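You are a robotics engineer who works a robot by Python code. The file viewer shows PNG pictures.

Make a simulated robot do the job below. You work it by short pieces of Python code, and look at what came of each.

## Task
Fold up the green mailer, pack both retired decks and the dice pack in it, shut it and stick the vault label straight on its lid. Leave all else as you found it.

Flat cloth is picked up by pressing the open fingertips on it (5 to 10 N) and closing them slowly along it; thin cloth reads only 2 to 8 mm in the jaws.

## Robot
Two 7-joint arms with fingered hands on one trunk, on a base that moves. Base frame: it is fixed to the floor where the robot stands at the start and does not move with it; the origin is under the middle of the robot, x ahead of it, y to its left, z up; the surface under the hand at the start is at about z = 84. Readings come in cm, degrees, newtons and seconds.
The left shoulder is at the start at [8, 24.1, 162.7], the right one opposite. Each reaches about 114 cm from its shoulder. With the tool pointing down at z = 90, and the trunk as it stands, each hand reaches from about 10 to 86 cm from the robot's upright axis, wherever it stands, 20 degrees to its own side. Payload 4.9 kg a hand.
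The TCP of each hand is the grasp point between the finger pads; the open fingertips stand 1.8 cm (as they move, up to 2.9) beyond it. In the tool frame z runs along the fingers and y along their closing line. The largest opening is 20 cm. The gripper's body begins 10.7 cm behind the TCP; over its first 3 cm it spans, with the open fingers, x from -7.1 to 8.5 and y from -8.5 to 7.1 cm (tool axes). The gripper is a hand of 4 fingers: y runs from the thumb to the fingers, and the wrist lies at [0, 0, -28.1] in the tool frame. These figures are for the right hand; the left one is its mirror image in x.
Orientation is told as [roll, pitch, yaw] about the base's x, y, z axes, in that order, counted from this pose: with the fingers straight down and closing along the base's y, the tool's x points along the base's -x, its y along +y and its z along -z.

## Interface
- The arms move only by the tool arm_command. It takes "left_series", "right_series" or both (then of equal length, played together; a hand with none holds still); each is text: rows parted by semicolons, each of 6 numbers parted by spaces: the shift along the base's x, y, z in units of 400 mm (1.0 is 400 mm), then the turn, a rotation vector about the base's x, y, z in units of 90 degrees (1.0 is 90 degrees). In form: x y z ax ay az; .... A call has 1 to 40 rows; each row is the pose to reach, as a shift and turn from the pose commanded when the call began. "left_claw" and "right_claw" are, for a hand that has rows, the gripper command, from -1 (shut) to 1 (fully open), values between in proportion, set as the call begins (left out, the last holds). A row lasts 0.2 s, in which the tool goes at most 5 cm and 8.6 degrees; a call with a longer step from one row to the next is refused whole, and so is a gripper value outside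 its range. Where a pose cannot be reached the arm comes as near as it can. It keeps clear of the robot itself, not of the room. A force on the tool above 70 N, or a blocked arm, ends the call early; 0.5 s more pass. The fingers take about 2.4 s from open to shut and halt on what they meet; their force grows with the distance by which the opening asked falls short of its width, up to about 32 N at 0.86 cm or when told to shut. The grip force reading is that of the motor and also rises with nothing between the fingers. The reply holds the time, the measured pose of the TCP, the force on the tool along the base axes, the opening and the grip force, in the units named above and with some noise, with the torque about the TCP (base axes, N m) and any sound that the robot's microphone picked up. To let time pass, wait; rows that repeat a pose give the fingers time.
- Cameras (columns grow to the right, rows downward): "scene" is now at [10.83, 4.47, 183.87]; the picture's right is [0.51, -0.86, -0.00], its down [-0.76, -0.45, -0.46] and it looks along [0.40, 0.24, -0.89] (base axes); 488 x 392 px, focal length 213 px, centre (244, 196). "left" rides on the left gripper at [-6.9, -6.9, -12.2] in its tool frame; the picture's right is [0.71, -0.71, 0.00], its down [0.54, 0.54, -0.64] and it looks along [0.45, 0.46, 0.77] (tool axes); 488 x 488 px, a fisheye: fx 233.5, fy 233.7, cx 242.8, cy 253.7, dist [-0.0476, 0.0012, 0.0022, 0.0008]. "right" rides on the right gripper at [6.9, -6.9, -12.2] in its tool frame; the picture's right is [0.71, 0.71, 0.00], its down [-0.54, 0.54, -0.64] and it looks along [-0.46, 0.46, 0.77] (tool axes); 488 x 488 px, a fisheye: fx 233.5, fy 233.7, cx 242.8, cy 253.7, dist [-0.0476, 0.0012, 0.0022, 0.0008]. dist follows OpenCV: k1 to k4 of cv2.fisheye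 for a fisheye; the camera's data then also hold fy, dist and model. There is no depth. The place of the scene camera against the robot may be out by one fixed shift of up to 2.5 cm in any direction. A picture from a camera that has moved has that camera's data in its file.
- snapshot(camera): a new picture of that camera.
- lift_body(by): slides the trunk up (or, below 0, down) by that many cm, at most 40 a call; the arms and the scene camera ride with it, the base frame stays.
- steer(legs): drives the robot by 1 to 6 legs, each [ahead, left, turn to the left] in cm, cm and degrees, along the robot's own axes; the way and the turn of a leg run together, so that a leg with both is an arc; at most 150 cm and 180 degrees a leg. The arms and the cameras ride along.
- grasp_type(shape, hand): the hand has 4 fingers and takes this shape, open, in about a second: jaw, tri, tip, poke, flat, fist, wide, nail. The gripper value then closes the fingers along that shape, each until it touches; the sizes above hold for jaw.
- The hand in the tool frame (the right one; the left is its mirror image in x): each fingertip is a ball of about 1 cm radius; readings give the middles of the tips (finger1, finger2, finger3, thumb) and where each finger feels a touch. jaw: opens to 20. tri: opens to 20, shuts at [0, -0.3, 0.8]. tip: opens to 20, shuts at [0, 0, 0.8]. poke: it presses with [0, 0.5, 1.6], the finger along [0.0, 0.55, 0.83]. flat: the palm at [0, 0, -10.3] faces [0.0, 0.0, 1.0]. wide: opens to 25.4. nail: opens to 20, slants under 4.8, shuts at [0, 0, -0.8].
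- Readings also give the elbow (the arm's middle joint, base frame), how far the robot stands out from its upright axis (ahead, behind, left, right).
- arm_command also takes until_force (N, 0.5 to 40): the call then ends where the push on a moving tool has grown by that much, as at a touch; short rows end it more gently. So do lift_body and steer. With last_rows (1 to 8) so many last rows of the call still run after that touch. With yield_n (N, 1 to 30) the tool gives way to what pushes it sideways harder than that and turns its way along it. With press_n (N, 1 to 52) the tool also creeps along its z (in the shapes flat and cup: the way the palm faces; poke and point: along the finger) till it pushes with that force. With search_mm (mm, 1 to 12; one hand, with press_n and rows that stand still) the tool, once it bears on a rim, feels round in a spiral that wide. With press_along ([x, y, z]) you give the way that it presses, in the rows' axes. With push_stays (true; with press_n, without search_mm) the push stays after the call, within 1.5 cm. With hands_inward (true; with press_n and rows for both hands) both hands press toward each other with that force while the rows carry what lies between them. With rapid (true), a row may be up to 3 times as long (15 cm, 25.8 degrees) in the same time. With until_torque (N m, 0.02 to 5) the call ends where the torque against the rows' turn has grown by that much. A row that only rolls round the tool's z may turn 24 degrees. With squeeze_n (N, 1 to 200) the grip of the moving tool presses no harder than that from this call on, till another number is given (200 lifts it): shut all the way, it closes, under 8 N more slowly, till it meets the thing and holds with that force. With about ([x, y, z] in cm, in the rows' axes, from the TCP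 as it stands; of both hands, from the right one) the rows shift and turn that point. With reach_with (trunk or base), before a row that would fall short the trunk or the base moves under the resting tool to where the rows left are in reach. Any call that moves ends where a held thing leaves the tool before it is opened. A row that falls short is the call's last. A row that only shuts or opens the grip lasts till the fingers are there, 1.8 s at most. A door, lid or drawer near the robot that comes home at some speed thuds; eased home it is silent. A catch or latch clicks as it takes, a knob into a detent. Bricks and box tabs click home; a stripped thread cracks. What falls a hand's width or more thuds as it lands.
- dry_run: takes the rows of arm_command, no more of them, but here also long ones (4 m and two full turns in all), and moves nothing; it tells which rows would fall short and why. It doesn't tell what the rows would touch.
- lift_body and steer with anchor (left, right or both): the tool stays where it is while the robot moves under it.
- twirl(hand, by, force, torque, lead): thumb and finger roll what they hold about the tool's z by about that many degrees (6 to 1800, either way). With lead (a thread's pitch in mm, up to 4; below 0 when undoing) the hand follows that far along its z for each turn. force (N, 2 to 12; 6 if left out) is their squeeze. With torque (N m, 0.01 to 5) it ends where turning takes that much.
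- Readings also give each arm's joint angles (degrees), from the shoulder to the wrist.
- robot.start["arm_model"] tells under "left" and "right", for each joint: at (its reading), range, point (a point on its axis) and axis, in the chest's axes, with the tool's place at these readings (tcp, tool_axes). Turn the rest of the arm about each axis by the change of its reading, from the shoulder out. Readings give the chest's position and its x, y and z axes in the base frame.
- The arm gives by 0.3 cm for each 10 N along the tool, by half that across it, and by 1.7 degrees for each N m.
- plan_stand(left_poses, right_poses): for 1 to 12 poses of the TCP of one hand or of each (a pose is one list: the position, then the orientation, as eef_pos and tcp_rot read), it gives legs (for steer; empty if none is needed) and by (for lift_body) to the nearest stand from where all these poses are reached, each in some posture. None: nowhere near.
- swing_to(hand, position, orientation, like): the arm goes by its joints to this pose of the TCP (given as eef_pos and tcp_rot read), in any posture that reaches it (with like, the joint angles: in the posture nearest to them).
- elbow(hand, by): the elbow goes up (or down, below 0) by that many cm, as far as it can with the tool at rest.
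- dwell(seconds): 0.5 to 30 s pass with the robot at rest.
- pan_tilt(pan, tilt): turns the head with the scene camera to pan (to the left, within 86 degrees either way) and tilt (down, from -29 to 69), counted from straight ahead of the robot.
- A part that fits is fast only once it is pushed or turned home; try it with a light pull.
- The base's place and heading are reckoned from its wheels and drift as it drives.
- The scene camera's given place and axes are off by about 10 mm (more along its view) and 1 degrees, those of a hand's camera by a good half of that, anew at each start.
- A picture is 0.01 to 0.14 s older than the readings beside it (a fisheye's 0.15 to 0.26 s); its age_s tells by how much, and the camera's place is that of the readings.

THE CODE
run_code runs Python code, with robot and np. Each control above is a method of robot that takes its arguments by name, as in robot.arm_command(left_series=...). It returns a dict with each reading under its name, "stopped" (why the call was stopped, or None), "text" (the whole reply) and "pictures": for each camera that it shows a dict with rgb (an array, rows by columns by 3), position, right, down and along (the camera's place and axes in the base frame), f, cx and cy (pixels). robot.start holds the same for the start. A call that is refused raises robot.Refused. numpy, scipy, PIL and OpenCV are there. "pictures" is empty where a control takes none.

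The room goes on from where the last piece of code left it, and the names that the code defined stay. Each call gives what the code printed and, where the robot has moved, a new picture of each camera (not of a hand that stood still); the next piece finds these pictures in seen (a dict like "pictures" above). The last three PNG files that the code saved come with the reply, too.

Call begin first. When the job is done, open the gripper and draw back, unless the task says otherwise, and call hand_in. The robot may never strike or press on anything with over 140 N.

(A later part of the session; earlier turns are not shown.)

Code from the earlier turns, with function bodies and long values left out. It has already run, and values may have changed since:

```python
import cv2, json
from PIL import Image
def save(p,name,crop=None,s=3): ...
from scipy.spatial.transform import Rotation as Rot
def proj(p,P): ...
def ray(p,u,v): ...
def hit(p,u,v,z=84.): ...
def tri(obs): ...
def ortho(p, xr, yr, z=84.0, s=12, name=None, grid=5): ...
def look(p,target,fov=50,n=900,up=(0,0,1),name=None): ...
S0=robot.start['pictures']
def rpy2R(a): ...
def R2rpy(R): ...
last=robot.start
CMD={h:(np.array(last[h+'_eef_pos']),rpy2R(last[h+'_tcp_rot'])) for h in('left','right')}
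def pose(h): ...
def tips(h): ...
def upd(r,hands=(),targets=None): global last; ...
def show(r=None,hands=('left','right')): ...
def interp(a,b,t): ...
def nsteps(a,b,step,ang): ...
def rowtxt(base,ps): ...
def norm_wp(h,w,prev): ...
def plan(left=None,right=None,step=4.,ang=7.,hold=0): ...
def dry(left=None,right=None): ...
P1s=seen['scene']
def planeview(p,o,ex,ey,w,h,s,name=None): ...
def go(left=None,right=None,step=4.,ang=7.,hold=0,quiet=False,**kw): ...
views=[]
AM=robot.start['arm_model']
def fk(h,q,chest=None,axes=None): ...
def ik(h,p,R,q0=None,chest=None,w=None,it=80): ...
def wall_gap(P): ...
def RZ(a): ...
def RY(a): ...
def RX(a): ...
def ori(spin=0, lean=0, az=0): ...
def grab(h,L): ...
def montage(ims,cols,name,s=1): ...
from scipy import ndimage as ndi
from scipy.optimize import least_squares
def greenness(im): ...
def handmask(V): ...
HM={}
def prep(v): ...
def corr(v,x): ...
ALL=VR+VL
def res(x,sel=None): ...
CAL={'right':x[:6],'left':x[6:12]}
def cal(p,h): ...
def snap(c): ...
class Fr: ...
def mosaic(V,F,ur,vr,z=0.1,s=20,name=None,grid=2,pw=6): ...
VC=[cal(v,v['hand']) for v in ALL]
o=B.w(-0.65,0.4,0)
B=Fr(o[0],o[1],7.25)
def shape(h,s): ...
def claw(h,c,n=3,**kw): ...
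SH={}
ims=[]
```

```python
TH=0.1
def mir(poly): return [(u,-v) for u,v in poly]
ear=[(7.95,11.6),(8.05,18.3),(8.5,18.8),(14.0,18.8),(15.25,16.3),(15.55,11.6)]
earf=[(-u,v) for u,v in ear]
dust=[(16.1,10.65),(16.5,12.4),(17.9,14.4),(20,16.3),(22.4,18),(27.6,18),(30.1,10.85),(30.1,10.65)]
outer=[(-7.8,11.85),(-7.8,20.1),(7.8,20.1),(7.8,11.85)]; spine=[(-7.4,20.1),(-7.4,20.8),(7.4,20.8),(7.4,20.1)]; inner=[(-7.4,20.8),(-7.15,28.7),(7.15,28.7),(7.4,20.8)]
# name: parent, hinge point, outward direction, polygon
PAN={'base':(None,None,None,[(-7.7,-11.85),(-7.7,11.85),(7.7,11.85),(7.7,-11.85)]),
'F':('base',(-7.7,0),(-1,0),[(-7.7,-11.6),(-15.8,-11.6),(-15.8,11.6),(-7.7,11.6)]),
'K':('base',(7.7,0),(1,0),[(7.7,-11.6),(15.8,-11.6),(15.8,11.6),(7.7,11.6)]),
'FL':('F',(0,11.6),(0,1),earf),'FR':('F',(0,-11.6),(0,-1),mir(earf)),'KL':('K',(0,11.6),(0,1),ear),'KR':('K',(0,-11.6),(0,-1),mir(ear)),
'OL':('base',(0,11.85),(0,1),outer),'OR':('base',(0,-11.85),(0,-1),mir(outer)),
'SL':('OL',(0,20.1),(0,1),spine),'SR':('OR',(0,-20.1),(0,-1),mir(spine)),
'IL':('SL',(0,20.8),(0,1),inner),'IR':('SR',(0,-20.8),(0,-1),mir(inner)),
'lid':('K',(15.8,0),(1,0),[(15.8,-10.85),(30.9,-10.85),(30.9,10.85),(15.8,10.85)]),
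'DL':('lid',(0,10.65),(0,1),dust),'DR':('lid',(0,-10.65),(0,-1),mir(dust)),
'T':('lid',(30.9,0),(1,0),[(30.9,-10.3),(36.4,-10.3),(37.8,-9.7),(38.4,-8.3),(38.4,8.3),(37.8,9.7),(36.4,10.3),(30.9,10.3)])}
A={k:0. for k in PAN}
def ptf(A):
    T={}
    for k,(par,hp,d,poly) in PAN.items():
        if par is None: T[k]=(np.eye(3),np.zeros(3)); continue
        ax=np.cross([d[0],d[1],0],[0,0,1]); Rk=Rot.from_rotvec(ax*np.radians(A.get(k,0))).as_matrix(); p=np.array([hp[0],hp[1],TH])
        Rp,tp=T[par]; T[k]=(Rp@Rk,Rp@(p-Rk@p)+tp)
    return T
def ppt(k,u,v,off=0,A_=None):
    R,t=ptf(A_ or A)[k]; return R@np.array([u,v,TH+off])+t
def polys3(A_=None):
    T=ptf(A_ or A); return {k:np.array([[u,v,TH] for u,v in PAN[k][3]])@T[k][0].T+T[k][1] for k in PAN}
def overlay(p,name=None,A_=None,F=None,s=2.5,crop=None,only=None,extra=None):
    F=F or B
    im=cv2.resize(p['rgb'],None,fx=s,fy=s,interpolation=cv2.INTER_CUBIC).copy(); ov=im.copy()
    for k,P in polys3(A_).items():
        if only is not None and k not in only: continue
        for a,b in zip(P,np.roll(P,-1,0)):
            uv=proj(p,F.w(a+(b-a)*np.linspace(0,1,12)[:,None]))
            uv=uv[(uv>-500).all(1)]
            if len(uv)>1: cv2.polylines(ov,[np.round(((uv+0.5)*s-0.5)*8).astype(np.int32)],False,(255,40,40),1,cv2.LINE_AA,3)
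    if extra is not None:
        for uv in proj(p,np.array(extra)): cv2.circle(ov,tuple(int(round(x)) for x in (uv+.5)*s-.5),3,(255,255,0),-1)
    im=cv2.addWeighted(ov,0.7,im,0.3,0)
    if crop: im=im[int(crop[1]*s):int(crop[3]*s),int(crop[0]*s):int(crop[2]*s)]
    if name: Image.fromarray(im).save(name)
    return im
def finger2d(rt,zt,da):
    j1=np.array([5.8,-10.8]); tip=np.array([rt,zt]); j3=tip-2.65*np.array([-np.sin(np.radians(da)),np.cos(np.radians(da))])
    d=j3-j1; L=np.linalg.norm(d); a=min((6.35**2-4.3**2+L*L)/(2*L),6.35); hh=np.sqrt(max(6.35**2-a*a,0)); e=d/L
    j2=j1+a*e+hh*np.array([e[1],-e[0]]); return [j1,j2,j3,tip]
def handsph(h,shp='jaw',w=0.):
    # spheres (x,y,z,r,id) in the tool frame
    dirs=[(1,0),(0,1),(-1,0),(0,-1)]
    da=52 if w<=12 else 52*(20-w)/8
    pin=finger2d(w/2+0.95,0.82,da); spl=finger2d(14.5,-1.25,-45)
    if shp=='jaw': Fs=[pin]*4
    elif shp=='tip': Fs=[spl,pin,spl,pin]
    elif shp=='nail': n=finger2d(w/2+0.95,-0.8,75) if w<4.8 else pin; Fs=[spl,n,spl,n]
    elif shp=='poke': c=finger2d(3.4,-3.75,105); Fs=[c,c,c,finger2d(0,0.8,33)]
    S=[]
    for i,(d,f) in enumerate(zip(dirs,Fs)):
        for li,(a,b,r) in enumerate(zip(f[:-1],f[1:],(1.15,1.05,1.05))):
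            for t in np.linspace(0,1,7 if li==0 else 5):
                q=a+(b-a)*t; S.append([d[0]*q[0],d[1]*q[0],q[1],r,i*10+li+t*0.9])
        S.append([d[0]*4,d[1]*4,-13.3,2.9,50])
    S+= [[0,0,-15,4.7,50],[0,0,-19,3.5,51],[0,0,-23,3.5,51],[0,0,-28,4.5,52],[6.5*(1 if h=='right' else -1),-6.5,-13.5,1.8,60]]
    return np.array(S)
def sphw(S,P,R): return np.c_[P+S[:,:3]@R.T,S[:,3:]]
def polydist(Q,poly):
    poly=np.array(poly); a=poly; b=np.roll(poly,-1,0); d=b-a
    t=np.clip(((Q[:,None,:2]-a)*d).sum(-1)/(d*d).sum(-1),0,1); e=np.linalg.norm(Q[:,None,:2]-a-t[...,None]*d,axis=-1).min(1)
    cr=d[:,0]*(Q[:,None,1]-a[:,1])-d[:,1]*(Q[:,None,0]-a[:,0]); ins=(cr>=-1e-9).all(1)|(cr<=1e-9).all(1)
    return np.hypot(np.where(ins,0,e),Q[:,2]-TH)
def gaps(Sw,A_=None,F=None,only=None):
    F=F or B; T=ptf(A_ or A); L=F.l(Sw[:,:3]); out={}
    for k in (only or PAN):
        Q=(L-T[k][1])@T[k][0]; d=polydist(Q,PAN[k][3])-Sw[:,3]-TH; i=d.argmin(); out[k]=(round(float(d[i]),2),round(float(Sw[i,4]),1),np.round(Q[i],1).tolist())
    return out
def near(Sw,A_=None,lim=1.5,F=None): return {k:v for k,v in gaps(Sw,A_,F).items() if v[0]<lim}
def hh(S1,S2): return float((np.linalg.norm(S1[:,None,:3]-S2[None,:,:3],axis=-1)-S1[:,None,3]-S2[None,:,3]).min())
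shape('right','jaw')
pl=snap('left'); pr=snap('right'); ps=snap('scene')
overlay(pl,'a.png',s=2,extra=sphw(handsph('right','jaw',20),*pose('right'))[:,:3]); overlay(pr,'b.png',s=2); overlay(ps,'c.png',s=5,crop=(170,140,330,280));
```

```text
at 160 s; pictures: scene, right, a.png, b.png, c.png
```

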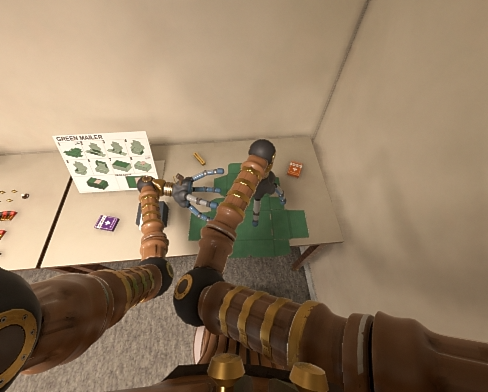

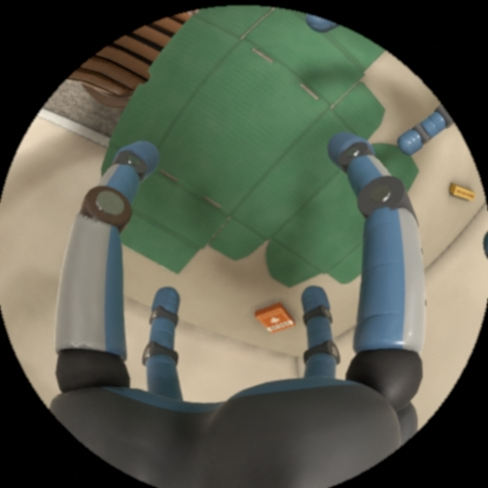

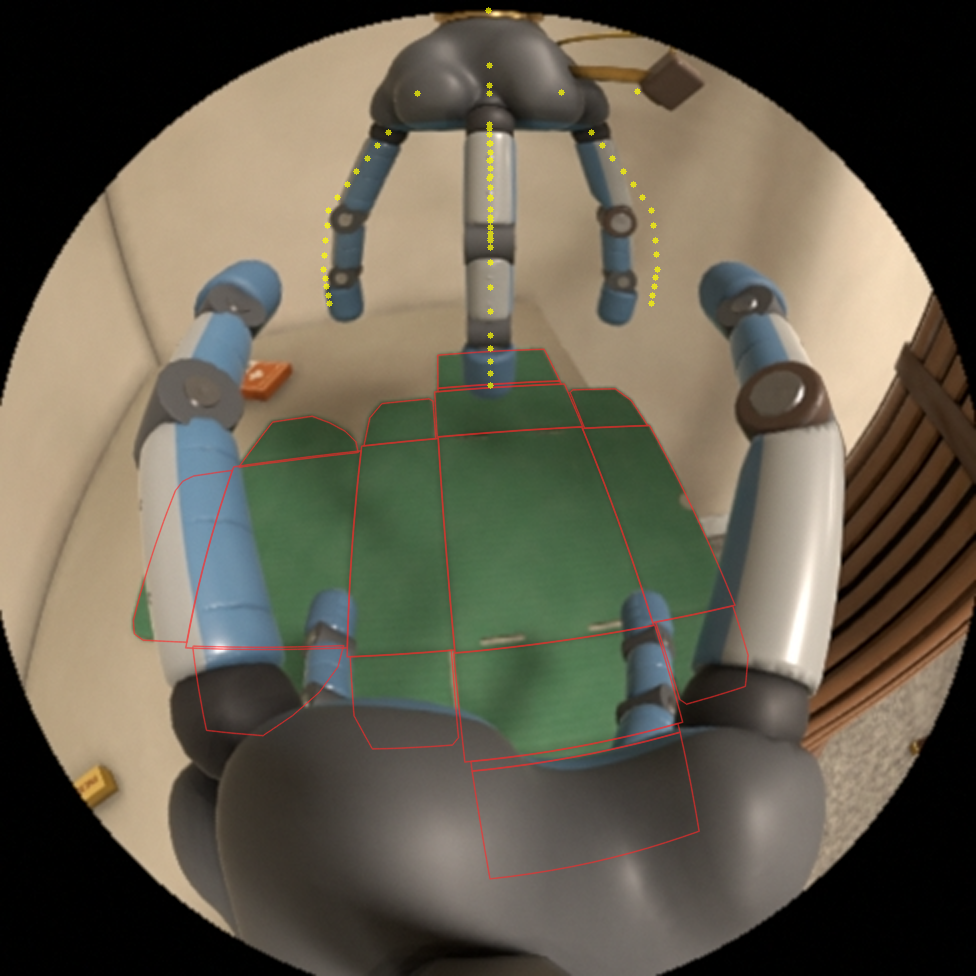

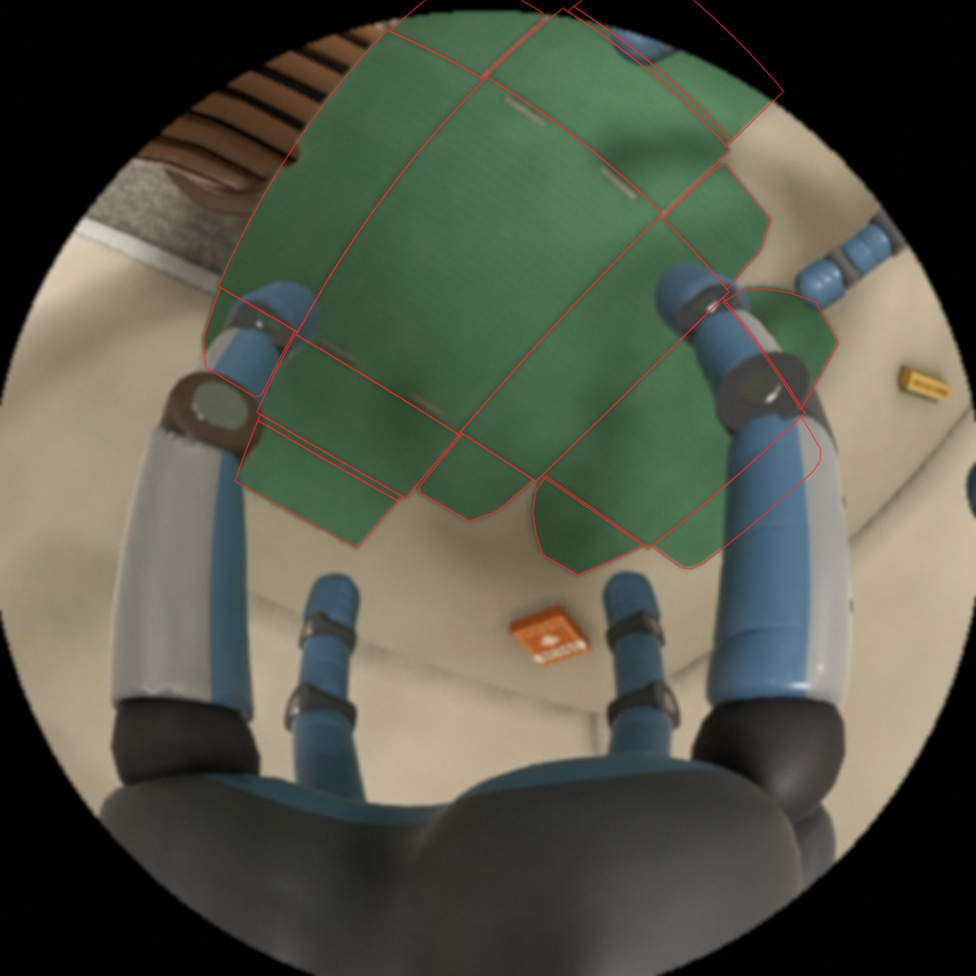

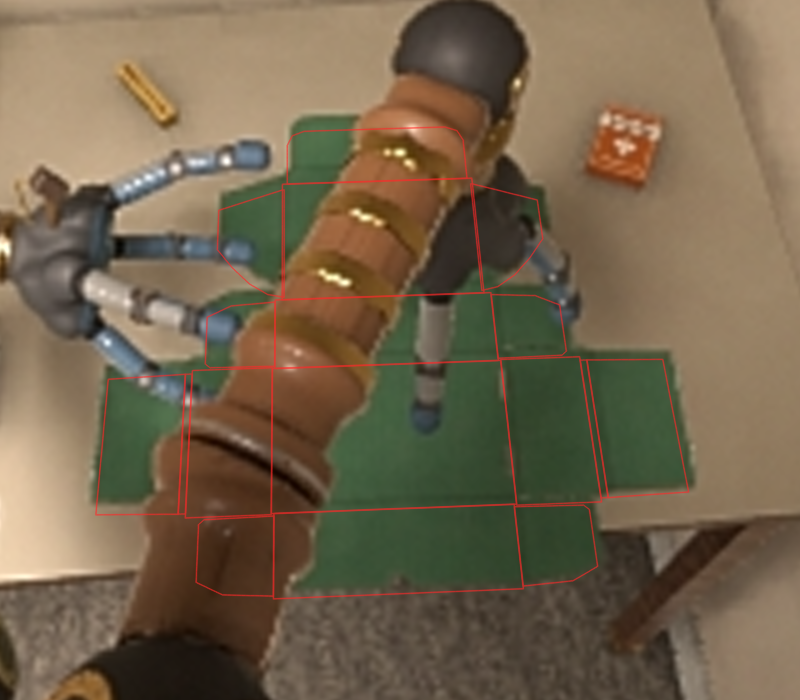

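```python
# head camera correction
allP=polys3()
def blank_sd(Q):
    return np.min([polydist(np.c_[Q[:,:2],np.full(len(Q),TH)],PAN[k][3]) for k in PAN],0)
corn=[('IL',-7.15,28.7),('IL',7.15,28.7),('IR',-7.15,-28.7),('IR',7.15,-28.7)]
us=np.arange(-25,48,0.1); vs=np.arange(-38,38,0.1); M=np.zeros((len(us),len(vs)),np.uint8)
for k in PAN: cv2.fillPoly(M,[np.round([[(v+38)*10,(u+25)*10] for u,v in PAN[k][3]]).astype(np.int32)],1)
M=ndi.binary_closing(M,iterations=3); SD=(ndi.distance_transform_edt(~M)-ndi.distance_transform_edt(M))*0.1
SV=[S0['scene'],P1s,views[0],views[1]]; SP=[]
for v in SV:
    g=greenness(v['rgb']); m=ndi.binary_closing(g>0.15,iterations=1); lab,n=ndi.label(m); m=lab==np.argmax(np.bincount(lab.ravel())[1:])+1; m=ndi.binary_fill_holes(m)
    e=m&~ndi.binary_erosion(m); e2=~m&ndi.binary_dilation(m); pts=np.argwhere(e|e2)[:,::-1]
    c=dict(v,position=np.zeros(3),right=np.eye(3)[0],down=np.eye(3)[1],along=np.eye(3)[2]); SP.append(np.array([ray(c,*p) for p in pts]))
def scorr(v,x):
    d=corr(v,np.r_[0,0,0,x[3:]]); d['position']=d['position']+x[:3]; d['hand']='scene'; return d
def rs(x):
    out=[]
    for v,D in zip(SV,SP):
        a=scorr(v,x); D=D@np.array([a['right'],a['down'],a['along']]); P=B.l(a['position']+D*((84.1-a['position'][2])/D[:,2])[:,None])
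        out.append(ndi.map_coordinates(SD,[(P[:,0]+25)*10,(P[:,1]+38)*10],order=1))
    return np.r_[np.concatenate(out),x*0.3]
so=least_squares(rs,np.zeros(6),loss='cauchy',f_scale=0.4); SCAL=so.x; print(SCAL,np.median(abs(so.fun)))
def cal(p,h):
    if h=='scene': return scorr(p,SCAL)
    d=corr(p,CAL[h]); d['hand']=h; return d
def snap(c): return cal(robot.snapshot(camera=c)['pictures'][c],c)
def bo(spin,lean=0,az=0): return ori(spin+B.a,lean,az+B.a)
def table_gap(Sw):
    Pw=Sw[:,:3]; d=(Pw[:,:2]-np.array([40.25,1.1]))@np.array([np.cos(np.radians(10.5)),np.sin(np.radians(10.5))])
    return float((np.hypot(np.maximum(-d,0),np.maximum(Pw[:,2]-84,0))-Sw[:,3]).min())
print(B.w(-12.15,0,0))
def poke_at(Pl,R): return (B.w(Pl)-R@np.array([0,0,0.8]),R)
hold=(B.w(3.5,-3,2.0),bo(45))
SHold=sphw(handsph('right','jaw',2),*hold)
pathF=[]
for phi in [-14,0,15,30,45,60,75,90,105,120]:
    lean=np.interp(phi,[0,120],[62,58]); R=bo(-25-90,lean,-25)
    a=dict(A,F=phi); t=poke_at(ppt('F',-14.2,4,-1.15,a),R); pathF.append(t)
    Sw=sphw(handsph('left','poke'),*t)
    a['F']=max(phi,0)
    print(phi,t[0],near(Sw,a),'table',round(table_gap(Sw),1),'hh',round(hh(Sw,SHold),1),'hold',near(SHold,a,1.0).keys())
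q,e,pts=ik('left',*pathF[0],q0=AM['left']['at']); print(q,e,pts[3],pts[5])
```

```text
[-1.59 -0.72 -0.95  0.47 -0.45 -0.55] 0.3370818727244317
[40.25  1.08 84.  ]
-14 [37.51  5.07 81.79] {'F': (-0.58, 2.9, [-15.9, 8.8, -0.5]), 'FL': (-1.13, 1.2, [-14.7, 13.9, 0.1])} table 0.3 hh 11.6 hold dict_keys(['base'])
0 [37.04  5.01 83.33] {'F': (-0.49, 1.9, [-14.8, 10.8, 0.8]), 'FL': (-0.19, 1.7, [-14.9, 11.9, 1.1])} table 0.8 hh 11.9 hold dict_keys(['base'])
15 [36.97  5.   85.05] {'F': (-0.69, 2.2, [-15.6, 10.3, 0.6]), 'FL': (-0.41, 1.7, [-15.4, 11.9, 0.8])} table 1.0 hh 12.0 hold dict_keys(['base'])
30 [37.34  5.04 86.74] {'F': (-0.95, 1.9, [-15.6, 10.8, 0.3]), 'FL': (-0.62, 1.7, [-15.9, 11.9, 0.5])} table 1.8 hh 11.6 hold dict_keys(['base'])
45 [38.13  5.14 88.28] {'F': (-0.93, 1.9, [-15.9, 10.8, -0.1]), 'FL': (-0.45, 1.7, [-16.2, 11.8, 0.0])} table 2.9 hh 10.5 hold dict_keys(['base'])
60 [39.29  5.29 89.55] {'F': (-0.44, 1.9, [-16.1, 10.8, -0.5]), 'FL': (-0.05, 1.7, [-16.5, 11.8, -0.5])} table 4.1 hh 9.2 hold dict_keys(['base'])
75 [40.74  5.47 90.49] {'F': (0.0, 32.9, [-14.2, 4.0, -1.1]), 'FL': (0.38, 1.9, [-16.2, 10.8, -1.0])} table 4.9 hh 7.7 hold dict_keys(['base'])
90 [42.37  5.68 91.01] {'F': (-0.0, 32.9, [-14.2, 4.0, -1.0]), 'FL': (0.78, 1.9, [-16.2, 10.8, -1.5])} table 5.1 hh 6.1 hold dict_keys(['base'])
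105 [44.08  5.89 91.09] {'F': (0.0, 32.9, [-14.2, 4.0, -1.1]), 'FL': (1.17, 1.9, [-16.0, 10.8, -2.0])} table 4.7 hh 4.5 hold dict_keys(['base'])
120 [45.75  6.11 90.73] {'F': (0.0, 32.9, [-14.2, 4.0, -1.1])} table 4.4 hh 3.0 hold dict_keys(['base'])
[  6.76 -35.91 -15.76  85.48 -31.06  11.29  16.93] 0.018588921354074587 [-14.71  20.44 123.99] [13.92 12.64 94.99]
at 160 s; pictures: none, as the robot has not moved
```

```python
def ikel(h,p,R,el,q0=None):
    # IK with the elbow drawn toward the point el
    q=np.array(AM[h]['at'] if q0 is None else q0,float); lim=np.array(AM[h]['range'])
    for it in range(200):
        t,Rt,pts,axs=fk(h,q)
        e=np.r_[p-t,30*Rot.from_matrix(R@Rt.T).as_rotvec()]
        J=np.vstack([np.cross(axs,t-pts).T,30*axs.T]); Jp=J.T@np.linalg.inv(J@J.T+1*np.eye(6))
        Je=np.cross(axs,pts[3]-pts).T; Je[:,3:]=0
        g=Je.T@(np.array(el)-pts[3])*(3e-4 if it<170 else 0)
        dq=Jp@e+(np.eye(7)-Jp@J)@g; m=np.abs(dq).max()
        if m>0.2: dq*=0.2/m
        q=np.clip(q+np.degrees(dq),lim[:,0]+2,lim[:,1]-2)
    return q,np.linalg.norm(e),pts
def swing(h,P,R,el):
    q,e,pts=ikel(h,np.array(P,float),R,el); print('ik',q,round(e,2),pts[3])
    r=robot.swing_to(hand=h,position=[float(x) for x in P],orientation=[float(x) for x in R2rpy(R)],like=[float(x) for x in q]); upd(r,[h],{h:(np.array(P,float),R)})
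    print(r['stopped'],r[h+'_eef_pos'],r[h+'_joint angles'],r[h+'_elbow']); return r
def st():
    for h in('left','right'): print(h,'B',B.l(pose(h)[0]),'q',last[h+'_joint angles'],'elbow',last[h+'_elbow'],'wall',round(float(wall_gap(last[h+'_elbow'])),1))
go(left=((50,28,104),ori(-90,40,-40)),quiet=True)
claw('right',-0.7,n=8)
go(right=(B.w(3.5,-3,14),bo(45)),quiet=True); st()
print(ikel('right',B.w(3.5,-3,2),bo(45),(15,-32,120)))
```

```text
left B [ 0.82 25.47 19.72] q [7.9, -17.9, 16.1, 122.2, 40.0, -84.4, -19.1] elbow [-2.08, 23.63, 118.89] wall 75.8
right B [ 3.17 -3.11 14.07] q [97.3, -25.7, -103.9, 94.5, -25.0, -100.0, -139.2] elbow [14.5, -4.68, 122.97] wall 45.1
(array([  14.66,   17.19,  -55.49,   76.3 ,   14.18,  -86.42, -103.58]), np.float64(2.946661772068784e-14), array([[  7.64, -24.1 , 173.68],
       [  7.65, -24.1 , 162.65],
       [ 11.51, -25.1 , 149.84],
       [ 23.54, -24.72, 120.64],
       [ 34.27, -17.42, 115.81],
       [ 56.15,   0.08, 114.07],
       [ 56.15,   0.08, 107.07]]))
at 172 s; pictures: scene, right, left
```

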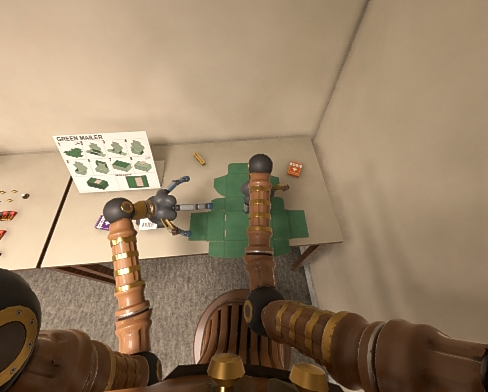

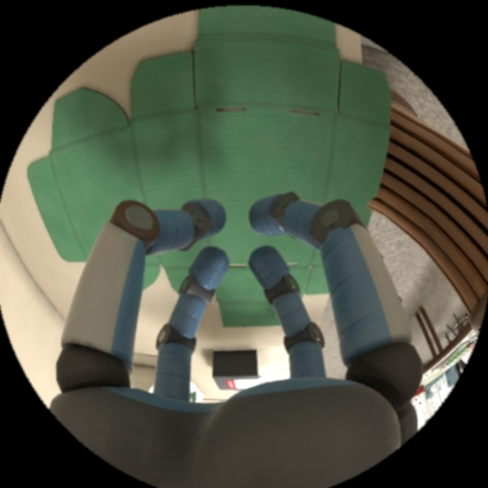

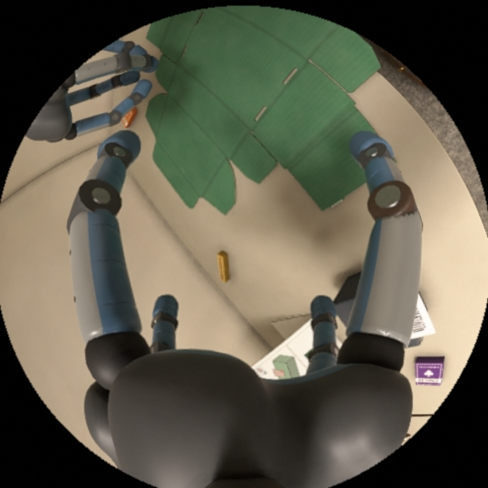

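```python
swing('right',B.w(3.5,-3,14),bo(45),(20,-34,120))
go(right=(B.w(3.5,-3,3.5),None),quiet=True,hold=2); show(hands=['right'])
go(right=(B.w(3.5,-3,1.0),None),step=0.3,until_force=6)
print(B.l(tips('right')))
upd(robot.dwell(seconds=1)); show(hands=['right']); st()
```

```text
ik [  23.89   21.91  -66.3    92.74   20.45 -101.26  -97.32] 0.0 [ 25.93 -28.02 121.81]
None [56.2, 0.13, 98.02] [24.7, 21.0, -66.7, 94.0, 19.4, -101.8, -97.6] [25.72, -27.74, 121.48]
t 178.6 stopped: None
  right [56.24, 0.14, 87.58] [0.0, 0.0, 52.3] F [0.3, 0.7, -0.1] T [-0.01, 0.01, 0.02] w 2.98 ff 0.1
  > left_mean force: [0.19, -0.09, -0.23]
  > right_mean force: [0.41, 0.41, -0.8]
  > right joints allow a turn about the tool's z of: [280.0, -110.0]
t 180.3 stopped: stopped in row 6 (right hand): the force on the tool changed by as much as was asked; the commanded pose now lies on the row's line, as far along as the tool got
  right [56.16, 0.04, 86.24] [0.0, 0.0, 52.3] F [0.2, 0.8, 0.1] T [-0.01, -0.02, 0.01] w 2.99 ff 0.0
  > right joints allow a turn about the tool's z of: [280.0, -110.0]
  > stopped in row 6 (right hand): the force on the tool changed by as much as was asked; the commanded pose now lies on the row's line, as far along as the tool got
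[[ 1.75 -4.69  1.37]
 [ 1.74 -1.31  1.51]
 [ 5.21 -1.41  1.4 ]
 [ 5.32 -4.8   1.46]]
t 181.3 stopped: None
  right [56.14, 0.04, 86.25] [0.0, 0.0, 52.3] F [0.6, -0.1, -0.5] T [0.04, -0.01, -0.01] w 2.99 ff 0.1
  > left_mean force: [0.09, 0.28, -0.12]
  > right_mean force: [-0.07, -0.03, 0.04]
left B [ 0.79 25.44 19.73] q [7.9, -18.0, 16.2, 122.2, 40.1, -84.4, -19.1] elbow [-2.07, 23.78, 118.81] wall 76.0
right B [ 3.48 -3.04  2.25] q [22.0, 19.6, -66.9, 78.2, 17.9, -86.2, -99.8] elbow [24.87, -26.84, 120.96] wall 21.5
at 181 s; pictures: scene, right
```

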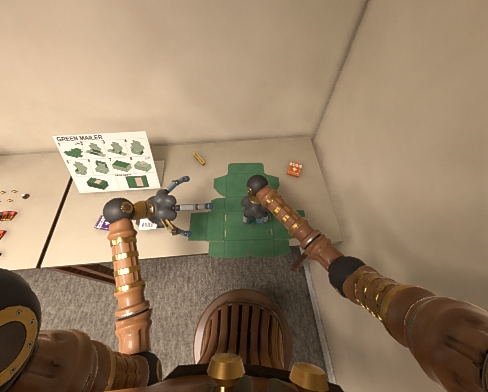

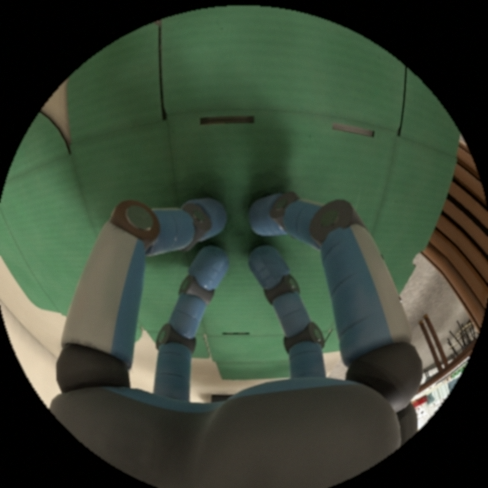

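```python
go(right=(None,None),hold=5,press_n=10,push_stays=True)
print(B.l(tips('right')))
pathF=[]
for phi in [-14,0,15,30,45,60,75,90,105,120]:
    lean=np.interp(phi,[0,120],[66,58]); R=bo(-10-90,lean,-10)
    a=dict(A,F=phi); t=poke_at(ppt('F',-14.2,3,-1.25,a),R); pathF.append(t)
    Sw=sphw(handsph('left','poke'),*t); a['F']=max(phi,0)
    print(phi,t[0],near(Sw,a,0.5),'table',round(table_gap(Sw),1),'hh',round(hh(Sw,sphw(handsph('right','jaw',3),*pose('right'))),1))
shape('left','poke')
pre=(B.w(-21,4,-2.5),pathF[0][1])
dry(left=[((40,22,98),ori(-100,50,-10)),(B.w(-21,6,5),pathF[0][1]),pre]+pathF);
```

```text
t 182.8 stopped: None
  right [56.15, 0.08, 86.19] [-0.1, 0.0, 52.3] F [0.0, -0.8, 9.8] T [-0.04, 0.02, 0.0] w 3.07 ff 0.0
  > left_mean force: [0.17, -0.36, -0.02]
  > right_mean force: [0.07, -0.36, 8.83]
  > right_still pressing with: 10
  > right_touch: [[2.28, 0.17, 1.9], [-0.02, 2.22, 1.92], [-2.28, 0.21, 1.85], [-0.04, -2.62, 1.96]]
  > right joints allow a turn about the tool's z of: [280.0, -110.0]
[[ 1.74 -4.65  1.32]
 [ 1.74 -1.27  1.46]
 [ 5.21 -1.37  1.35]
 [ 5.32 -4.76  1.41]]
-14 [37.6   3.9  81.64] {'F': (0.07, 1.7, [-16.6, 10.4, -0.9]), 'FL': (0.46, 1.4, [-17.0, 11.4, -0.6])} table 0.3 hh 11.6
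0 [37.11  3.84 83.18] {'F': (-0.25, 1.9, [-16.6, 9.5, 0.4])} table 0.8 hh 11.9
15 [37.02  3.82 84.91] {'F': (0.04, 1.9, [-17.0, 9.5, -0.2])} table 1.0 hh 11.9
30 [37.37  3.87 86.62] {'F': (0.1, 32.9, [-14.2, 3.0, -1.1])} table 1.7 hh 11.3
45 [38.14  3.96 88.18] {'F': (0.1, 32.9, [-14.2, 3.0, -1.2])} table 2.9 hh 10.1
60 [39.29  4.11 89.48] {'F': (0.1, 32.9, [-14.2, 3.0, -1.2])} table 4.0 hh 8.8
75 [40.72  4.29 90.44] {'F': (0.1, 32.9, [-14.2, 3.0, -1.2])} table 4.9 hh 7.2
90 [42.36  4.5  91.  ] {'F': (0.1, 32.9, [-14.2, 3.0, -1.2])} table 5.1 hh 5.6
105 [44.08  4.71 91.11] {'F': (0.1, 32.9, [-14.2, 3.0, -1.2])} table 4.9 hh 3.9
120 [45.76  4.93 90.78] {'F': (0.1, 32.9, [-14.2, 3.0, -1.2])} table 4.4 hh 2.3
every row is in reach
left fingertips at the last pose, as now bent (base frame): [[42.3, 1.9, 92.7], [44.1, 5.0, 95.3], [42.8, 8.2, 92.5], [46.4, 4.9, 90.7]]
at 184 s; pictures: scene, left
```

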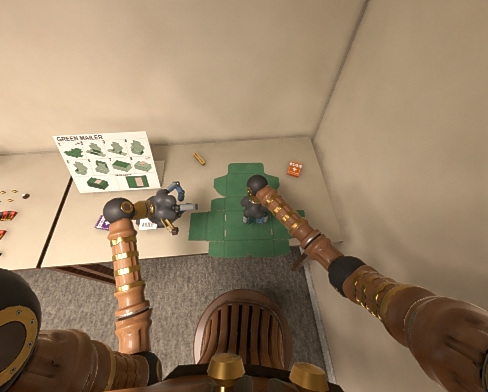

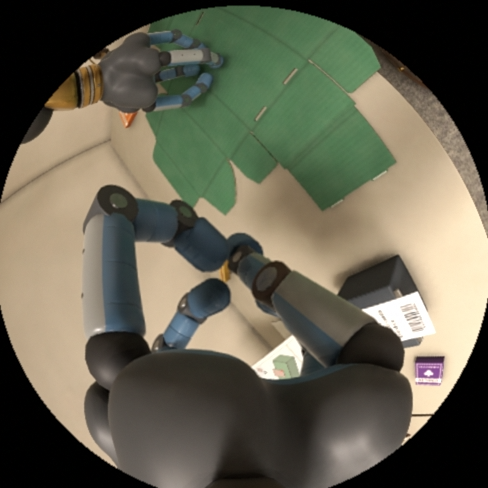

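```python
pre=(B.w(-19,3.2,-2.2),pathF[0][1])
go(left=[((42,20,98),ori(-100,50,-10)),(B.w(-19,5,5),pathF[0][1]),pre],step=3,hold=2); st()
print(B.l(tips('left')), last['left_fingertips'])
overlay(snap('left'),'a.png',s=2);
```

```text
t 193.1 stopped: None
  left [33.26, 3.43, 81.68] [66.3, -0.2, -92.7] F [-0.3, 0.3, 0.0] T [-0.02, 0.0, 0.0] w 0.01 ff 0.0
  > left_mean force: [-0.24, -0.07, -0.44]
  > right_mean force: [-1.8, 0.37, 10.01]
  > right_still pressing with: 10
  > right_touch: [[2.31, 0.07, 1.96], [0.03, 2.25, 1.89], [-2.28, -0.29, 1.9], [0.13, -2.75, 1.92]]
  > left joints allow a turn about the tool's z of: [40.0, -50.0]
left B [-18.79   3.21  -2.32] q [-25.0, -28.2, -24.3, 77.4, -106.0, -46.8, 120.6] elbow [-8.98, 30.19, 121.35] wall 83.5
right B [ 3.45 -2.92  2.21] q [21.6, 19.8, -66.7, 77.7, 18.3, -85.9, -99.8] elbow [24.98, -26.96, 121.13] wall 21.4
[[-22.93   0.45  -0.8 ]
 [-20.77   3.57   2.32]
 [-21.78   7.11  -0.81]
 [-18.07   3.04  -2.63]] [[-3.44, -0.06, -3.9], [0.0, 3.44, -3.71], [3.32, -0.06, -3.92], [-0.04, 0.01, 0.8]]
at 193 s; pictures: scene, left, a.png
```

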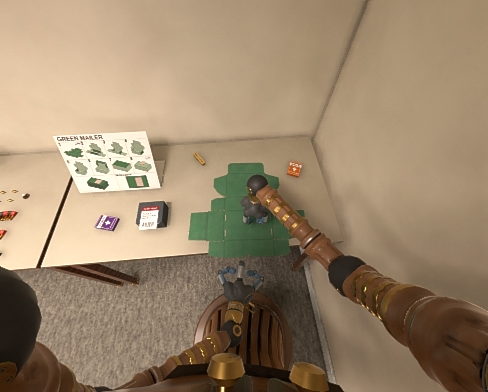

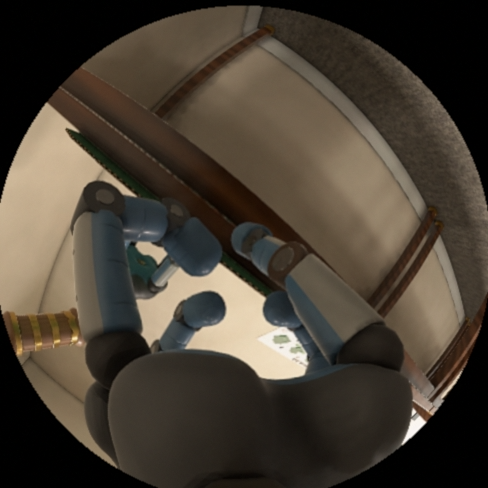

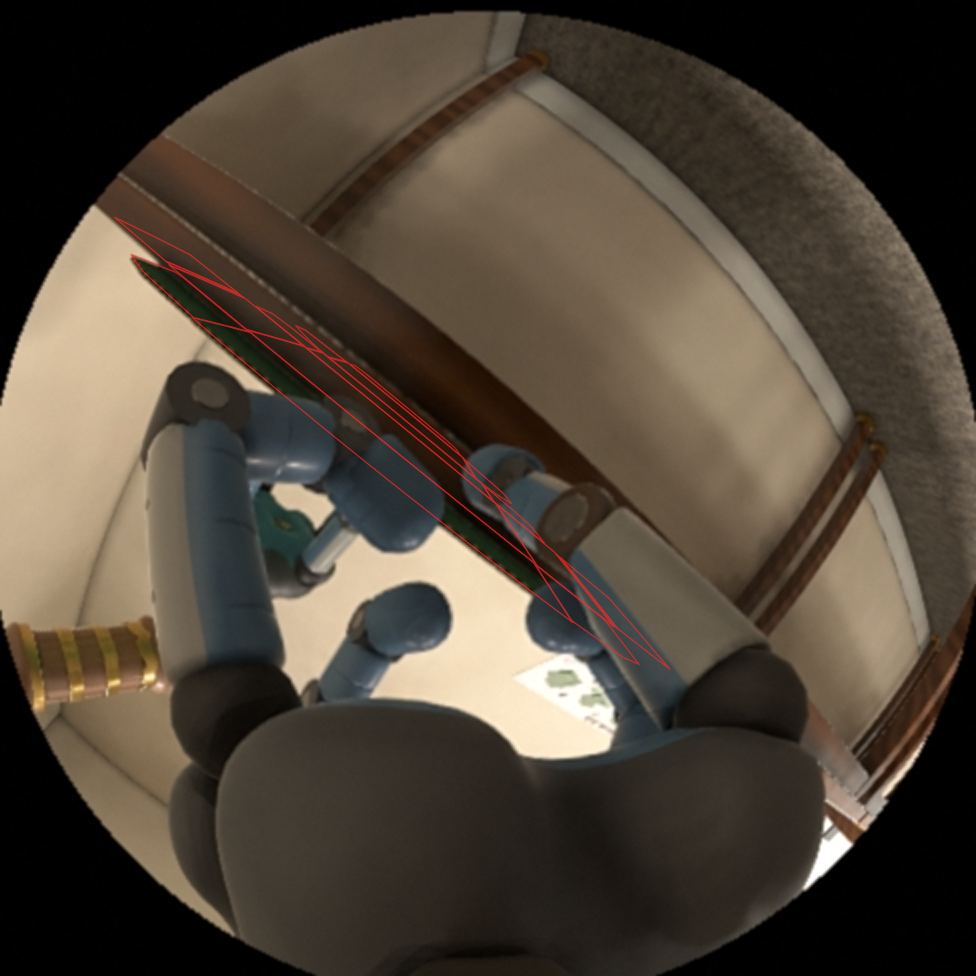

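```python
def mf(r=None):
    r=r or last
    return {h:r.get(h+'_mean force') for h in('left','right')}
p0=(pathF[0][0]-np.array([0.3,0,0]),pathF[0][1])
go(left=p0,step=1,until_force=6,quiet=True); print(last['stopped'],B.l(tips('left'))[3])
for i in (1,2,3,4):
    go(left=pathF[i],step=0.8,hold=4,quiet=True); print(i,last['stopped'],B.l(tips('left'))[3],mf(),last.get('left_touch'))
A['F']=45
overlay(snap('right'),'a.png',s=2);
```

```text
None [-14.03   2.99  -2.84]
1 None [-14.42   2.88  -1.28] {'left': [-1.1, 0.13, -0.38], 'right': [0.92, 0.07, 8.03]} [None, None, [6.16, 0.38, -1.96], None]
2 None [-14.33   2.87   0.53] {'left': [-1.38, -0.35, -2.17], 'right': [1.03, -0.31, 9.29]} [None, None, None, [0.02, 0.65, 0.63]]
3 None [-14.12   3.     2.23] {'left': [-0.34, -0.46, -3.57], 'right': [1.13, -0.07, 11.38]} [None, None, None, [-0.02, 0.93, 0.59]]
4 None [-13.43   2.94   3.57] {'left': [-2.61, -0.01, -3.47], 'right': [2.24, 0.23, 11.39]} [None, None, None, [0.06, 0.75, 0.78]]
at 202 s; pictures: scene, right, left, a.png
```

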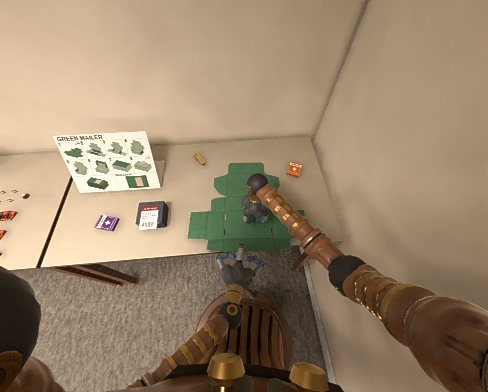

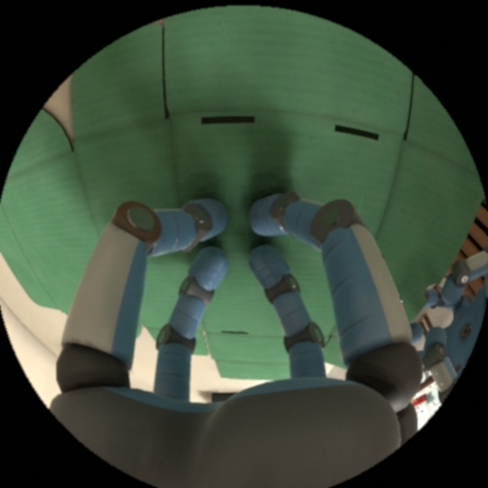

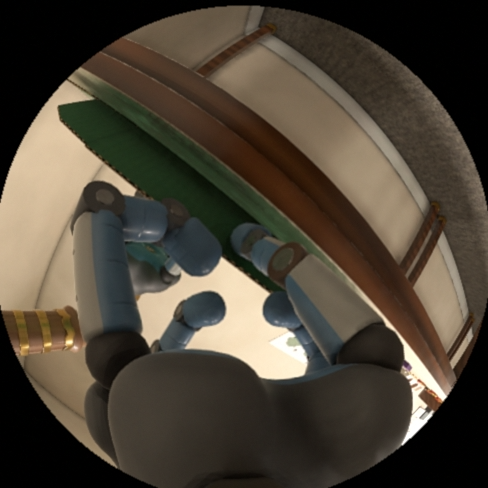

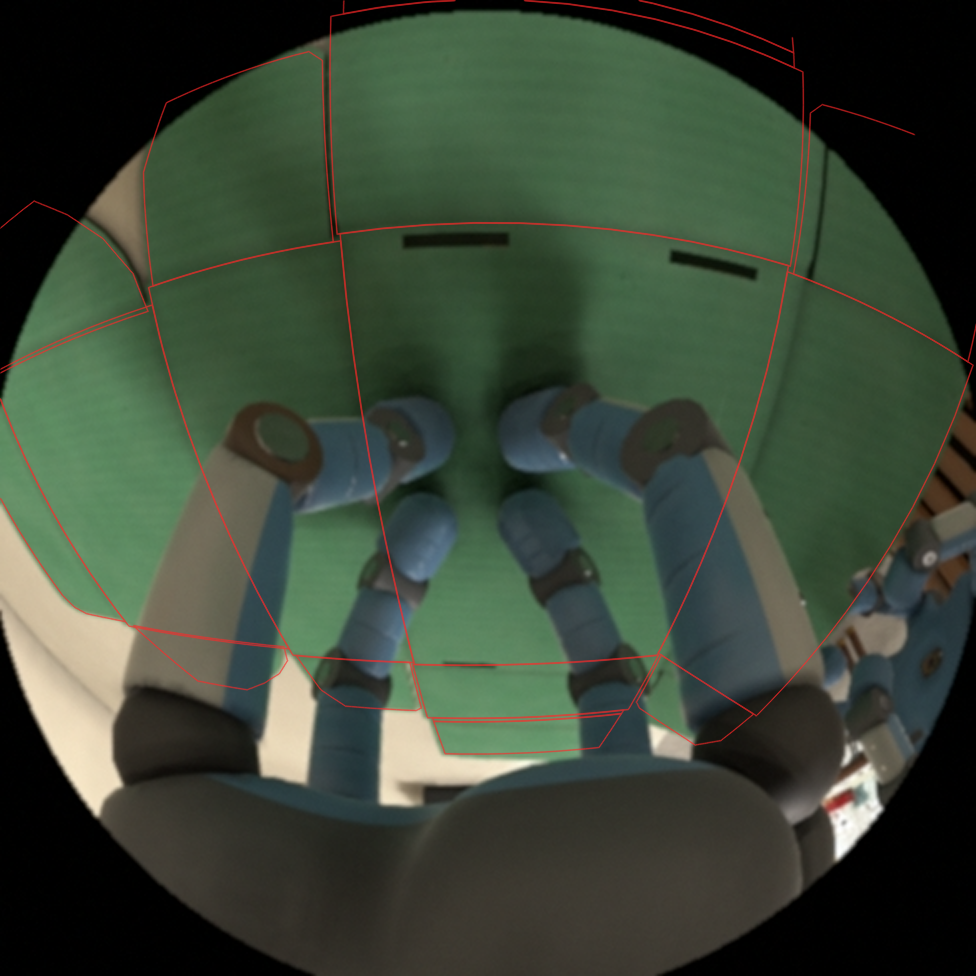

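```python
print(B.l(tips('right')), last.get('right_touch'))
CMD['right']=pose('right')
go(right=(None,None),hold=8,press_n=24,push_stays=True)
print(B.l(tips('right')), mf())
overlay(snap('right'),'a.png',s=2);
```

```text
[[ 1.78 -4.94  1.85]
 [ 1.71 -1.52  1.84]
 [ 5.2  -1.46  1.86]
 [ 5.18 -4.89  1.85]] [[2.31, 0.59, 1.88], [0.55, 2.21, 1.88], None, None]
t 204.8 stopped: None
  right [56.16, 0.05, 86.2] [0.1, 0.0, 52.3] F [0.3, -2.1, 23.2] T [-0.05, 0.21, 0.02] w 3.04 ff 0.0
  > left_mean force: [-0.97, 0.25, -5.19]
  > left_touch: [-, -, -, [0.09, 0.82, 0.9]]
  > right_mean force: [0.23, -1.21, 20.33]
  > right_still pressing with: 24
  > right_touch: [[2.32, -0.06, 1.93], [-0.11, 2.28, 1.95], [-2.15, -0.02, 1.85], [-0.05, -2.65, 1.83]]
  > right joints allow a turn about the tool's z of: [280.0, -110.0]
[[ 1.79 -4.8   1.39]
 [ 1.74 -1.32  1.38]
 [ 5.21 -1.29  1.37]
 [ 5.19 -4.75  1.39]] {'left': [-0.97, 0.25, -5.19], 'right': [0.23, -1.21, 20.33]}
at 205 s; pictures: scene, right, a.png
```

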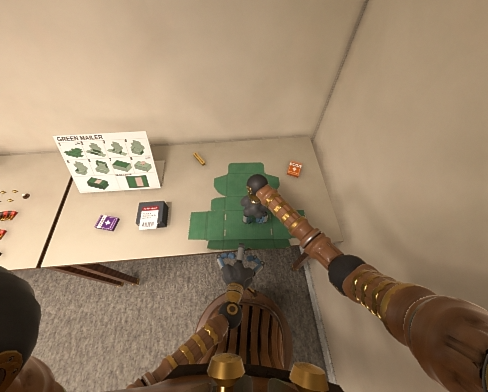

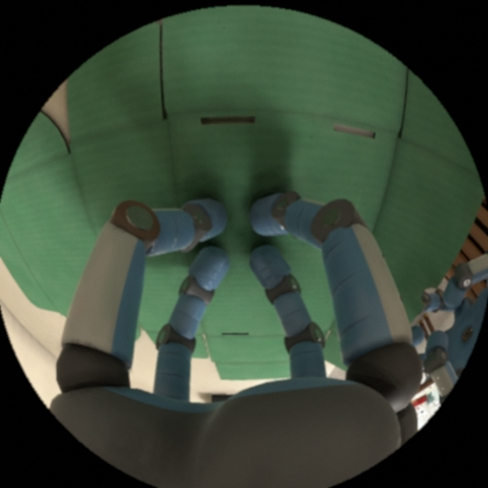

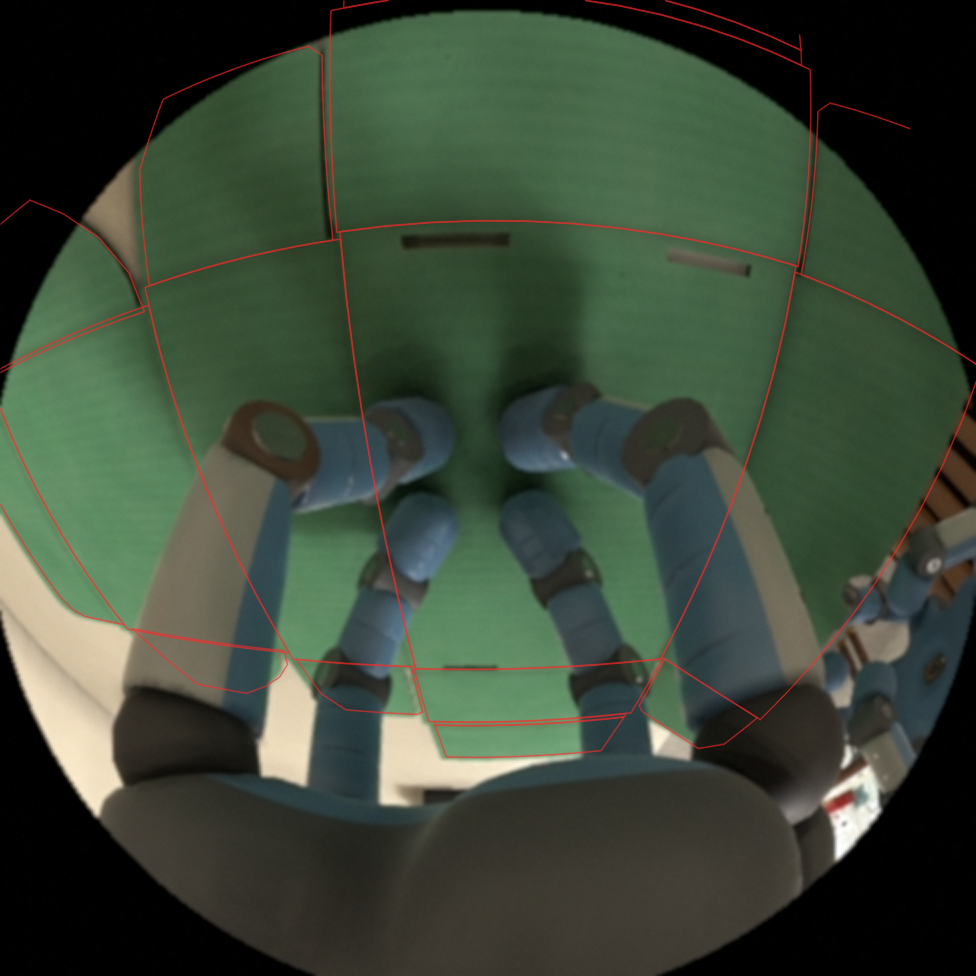

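```python
for i in (5,6,7,8):
    go(left=pathF[i],step=0.8,hold=4,quiet=True); print(i,last['stopped'],B.l(tips('left'))[3],mf(),last.get('left_touch'),B.l(pose('right')[0]))
A['F']=105
p1=snap('right'); p1l=snap('left')
go(left=[pathF[7],pathF[6]],step=1,hold=4,quiet=True); print(mf(),last.get('left_touch'))
go(left=(B.w(-18,4,9),None),step=1.5,hold=4,quiet=True); print(mf(),last.get('left_touch'))
p2=snap('right'); p2l=snap('left')
montage([overlay(p1,s=2),overlay(p1l,s=2)],2,'a.png')
A['F']=75
montage([overlay(p2,s=2),overlay(p2l,s=2)],2,'b.png')
```

```text
5 None [-12.16   2.93   5.09] {'left': [-1.47, 0.33, -3.45], 'right': [-0.96, -1.29, 22.81]} [None, None, None, [0.12, 0.76, 1.13]] [ 3.48 -3.02  2.22]
6 None [-10.83   3.     6.09] {'left': [-2.96, 0.06, -2.74], 'right': [-0.89, -1.24, 22.57]} [None, None, None, [0.15, 0.56, 1.29]] [ 3.46 -3.02  2.21]
7 None [-9.17  3.04  6.58] {'left': [-3.69, -0.05, -1.88], 'right': [0.08, -0.04, 24.37]} [None, None, None, [0.44, -0.11, 1.86]] [ 3.5  -3.06  2.25]
8 None [-7.34  2.89  7.02] {'left': [-3.13, -0.66, -0.61], 'right': [-0.2, -0.27, 25.05]} [None, None, None, [0.54, 0.14, 1.77]] [ 3.45 -3.05  2.25]
{'left': [-0.61, -0.18, -0.36], 'right': [0.27, -1.27, 24.38]} [None, None, None, [0.21, 0.67, 1.41]]
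{'left': [0.16, 0.21, 0.2], 'right': [-1.23, -1.36, 23.47]} None
at 217 s; pictures: scene, left, a.png, b.png
```

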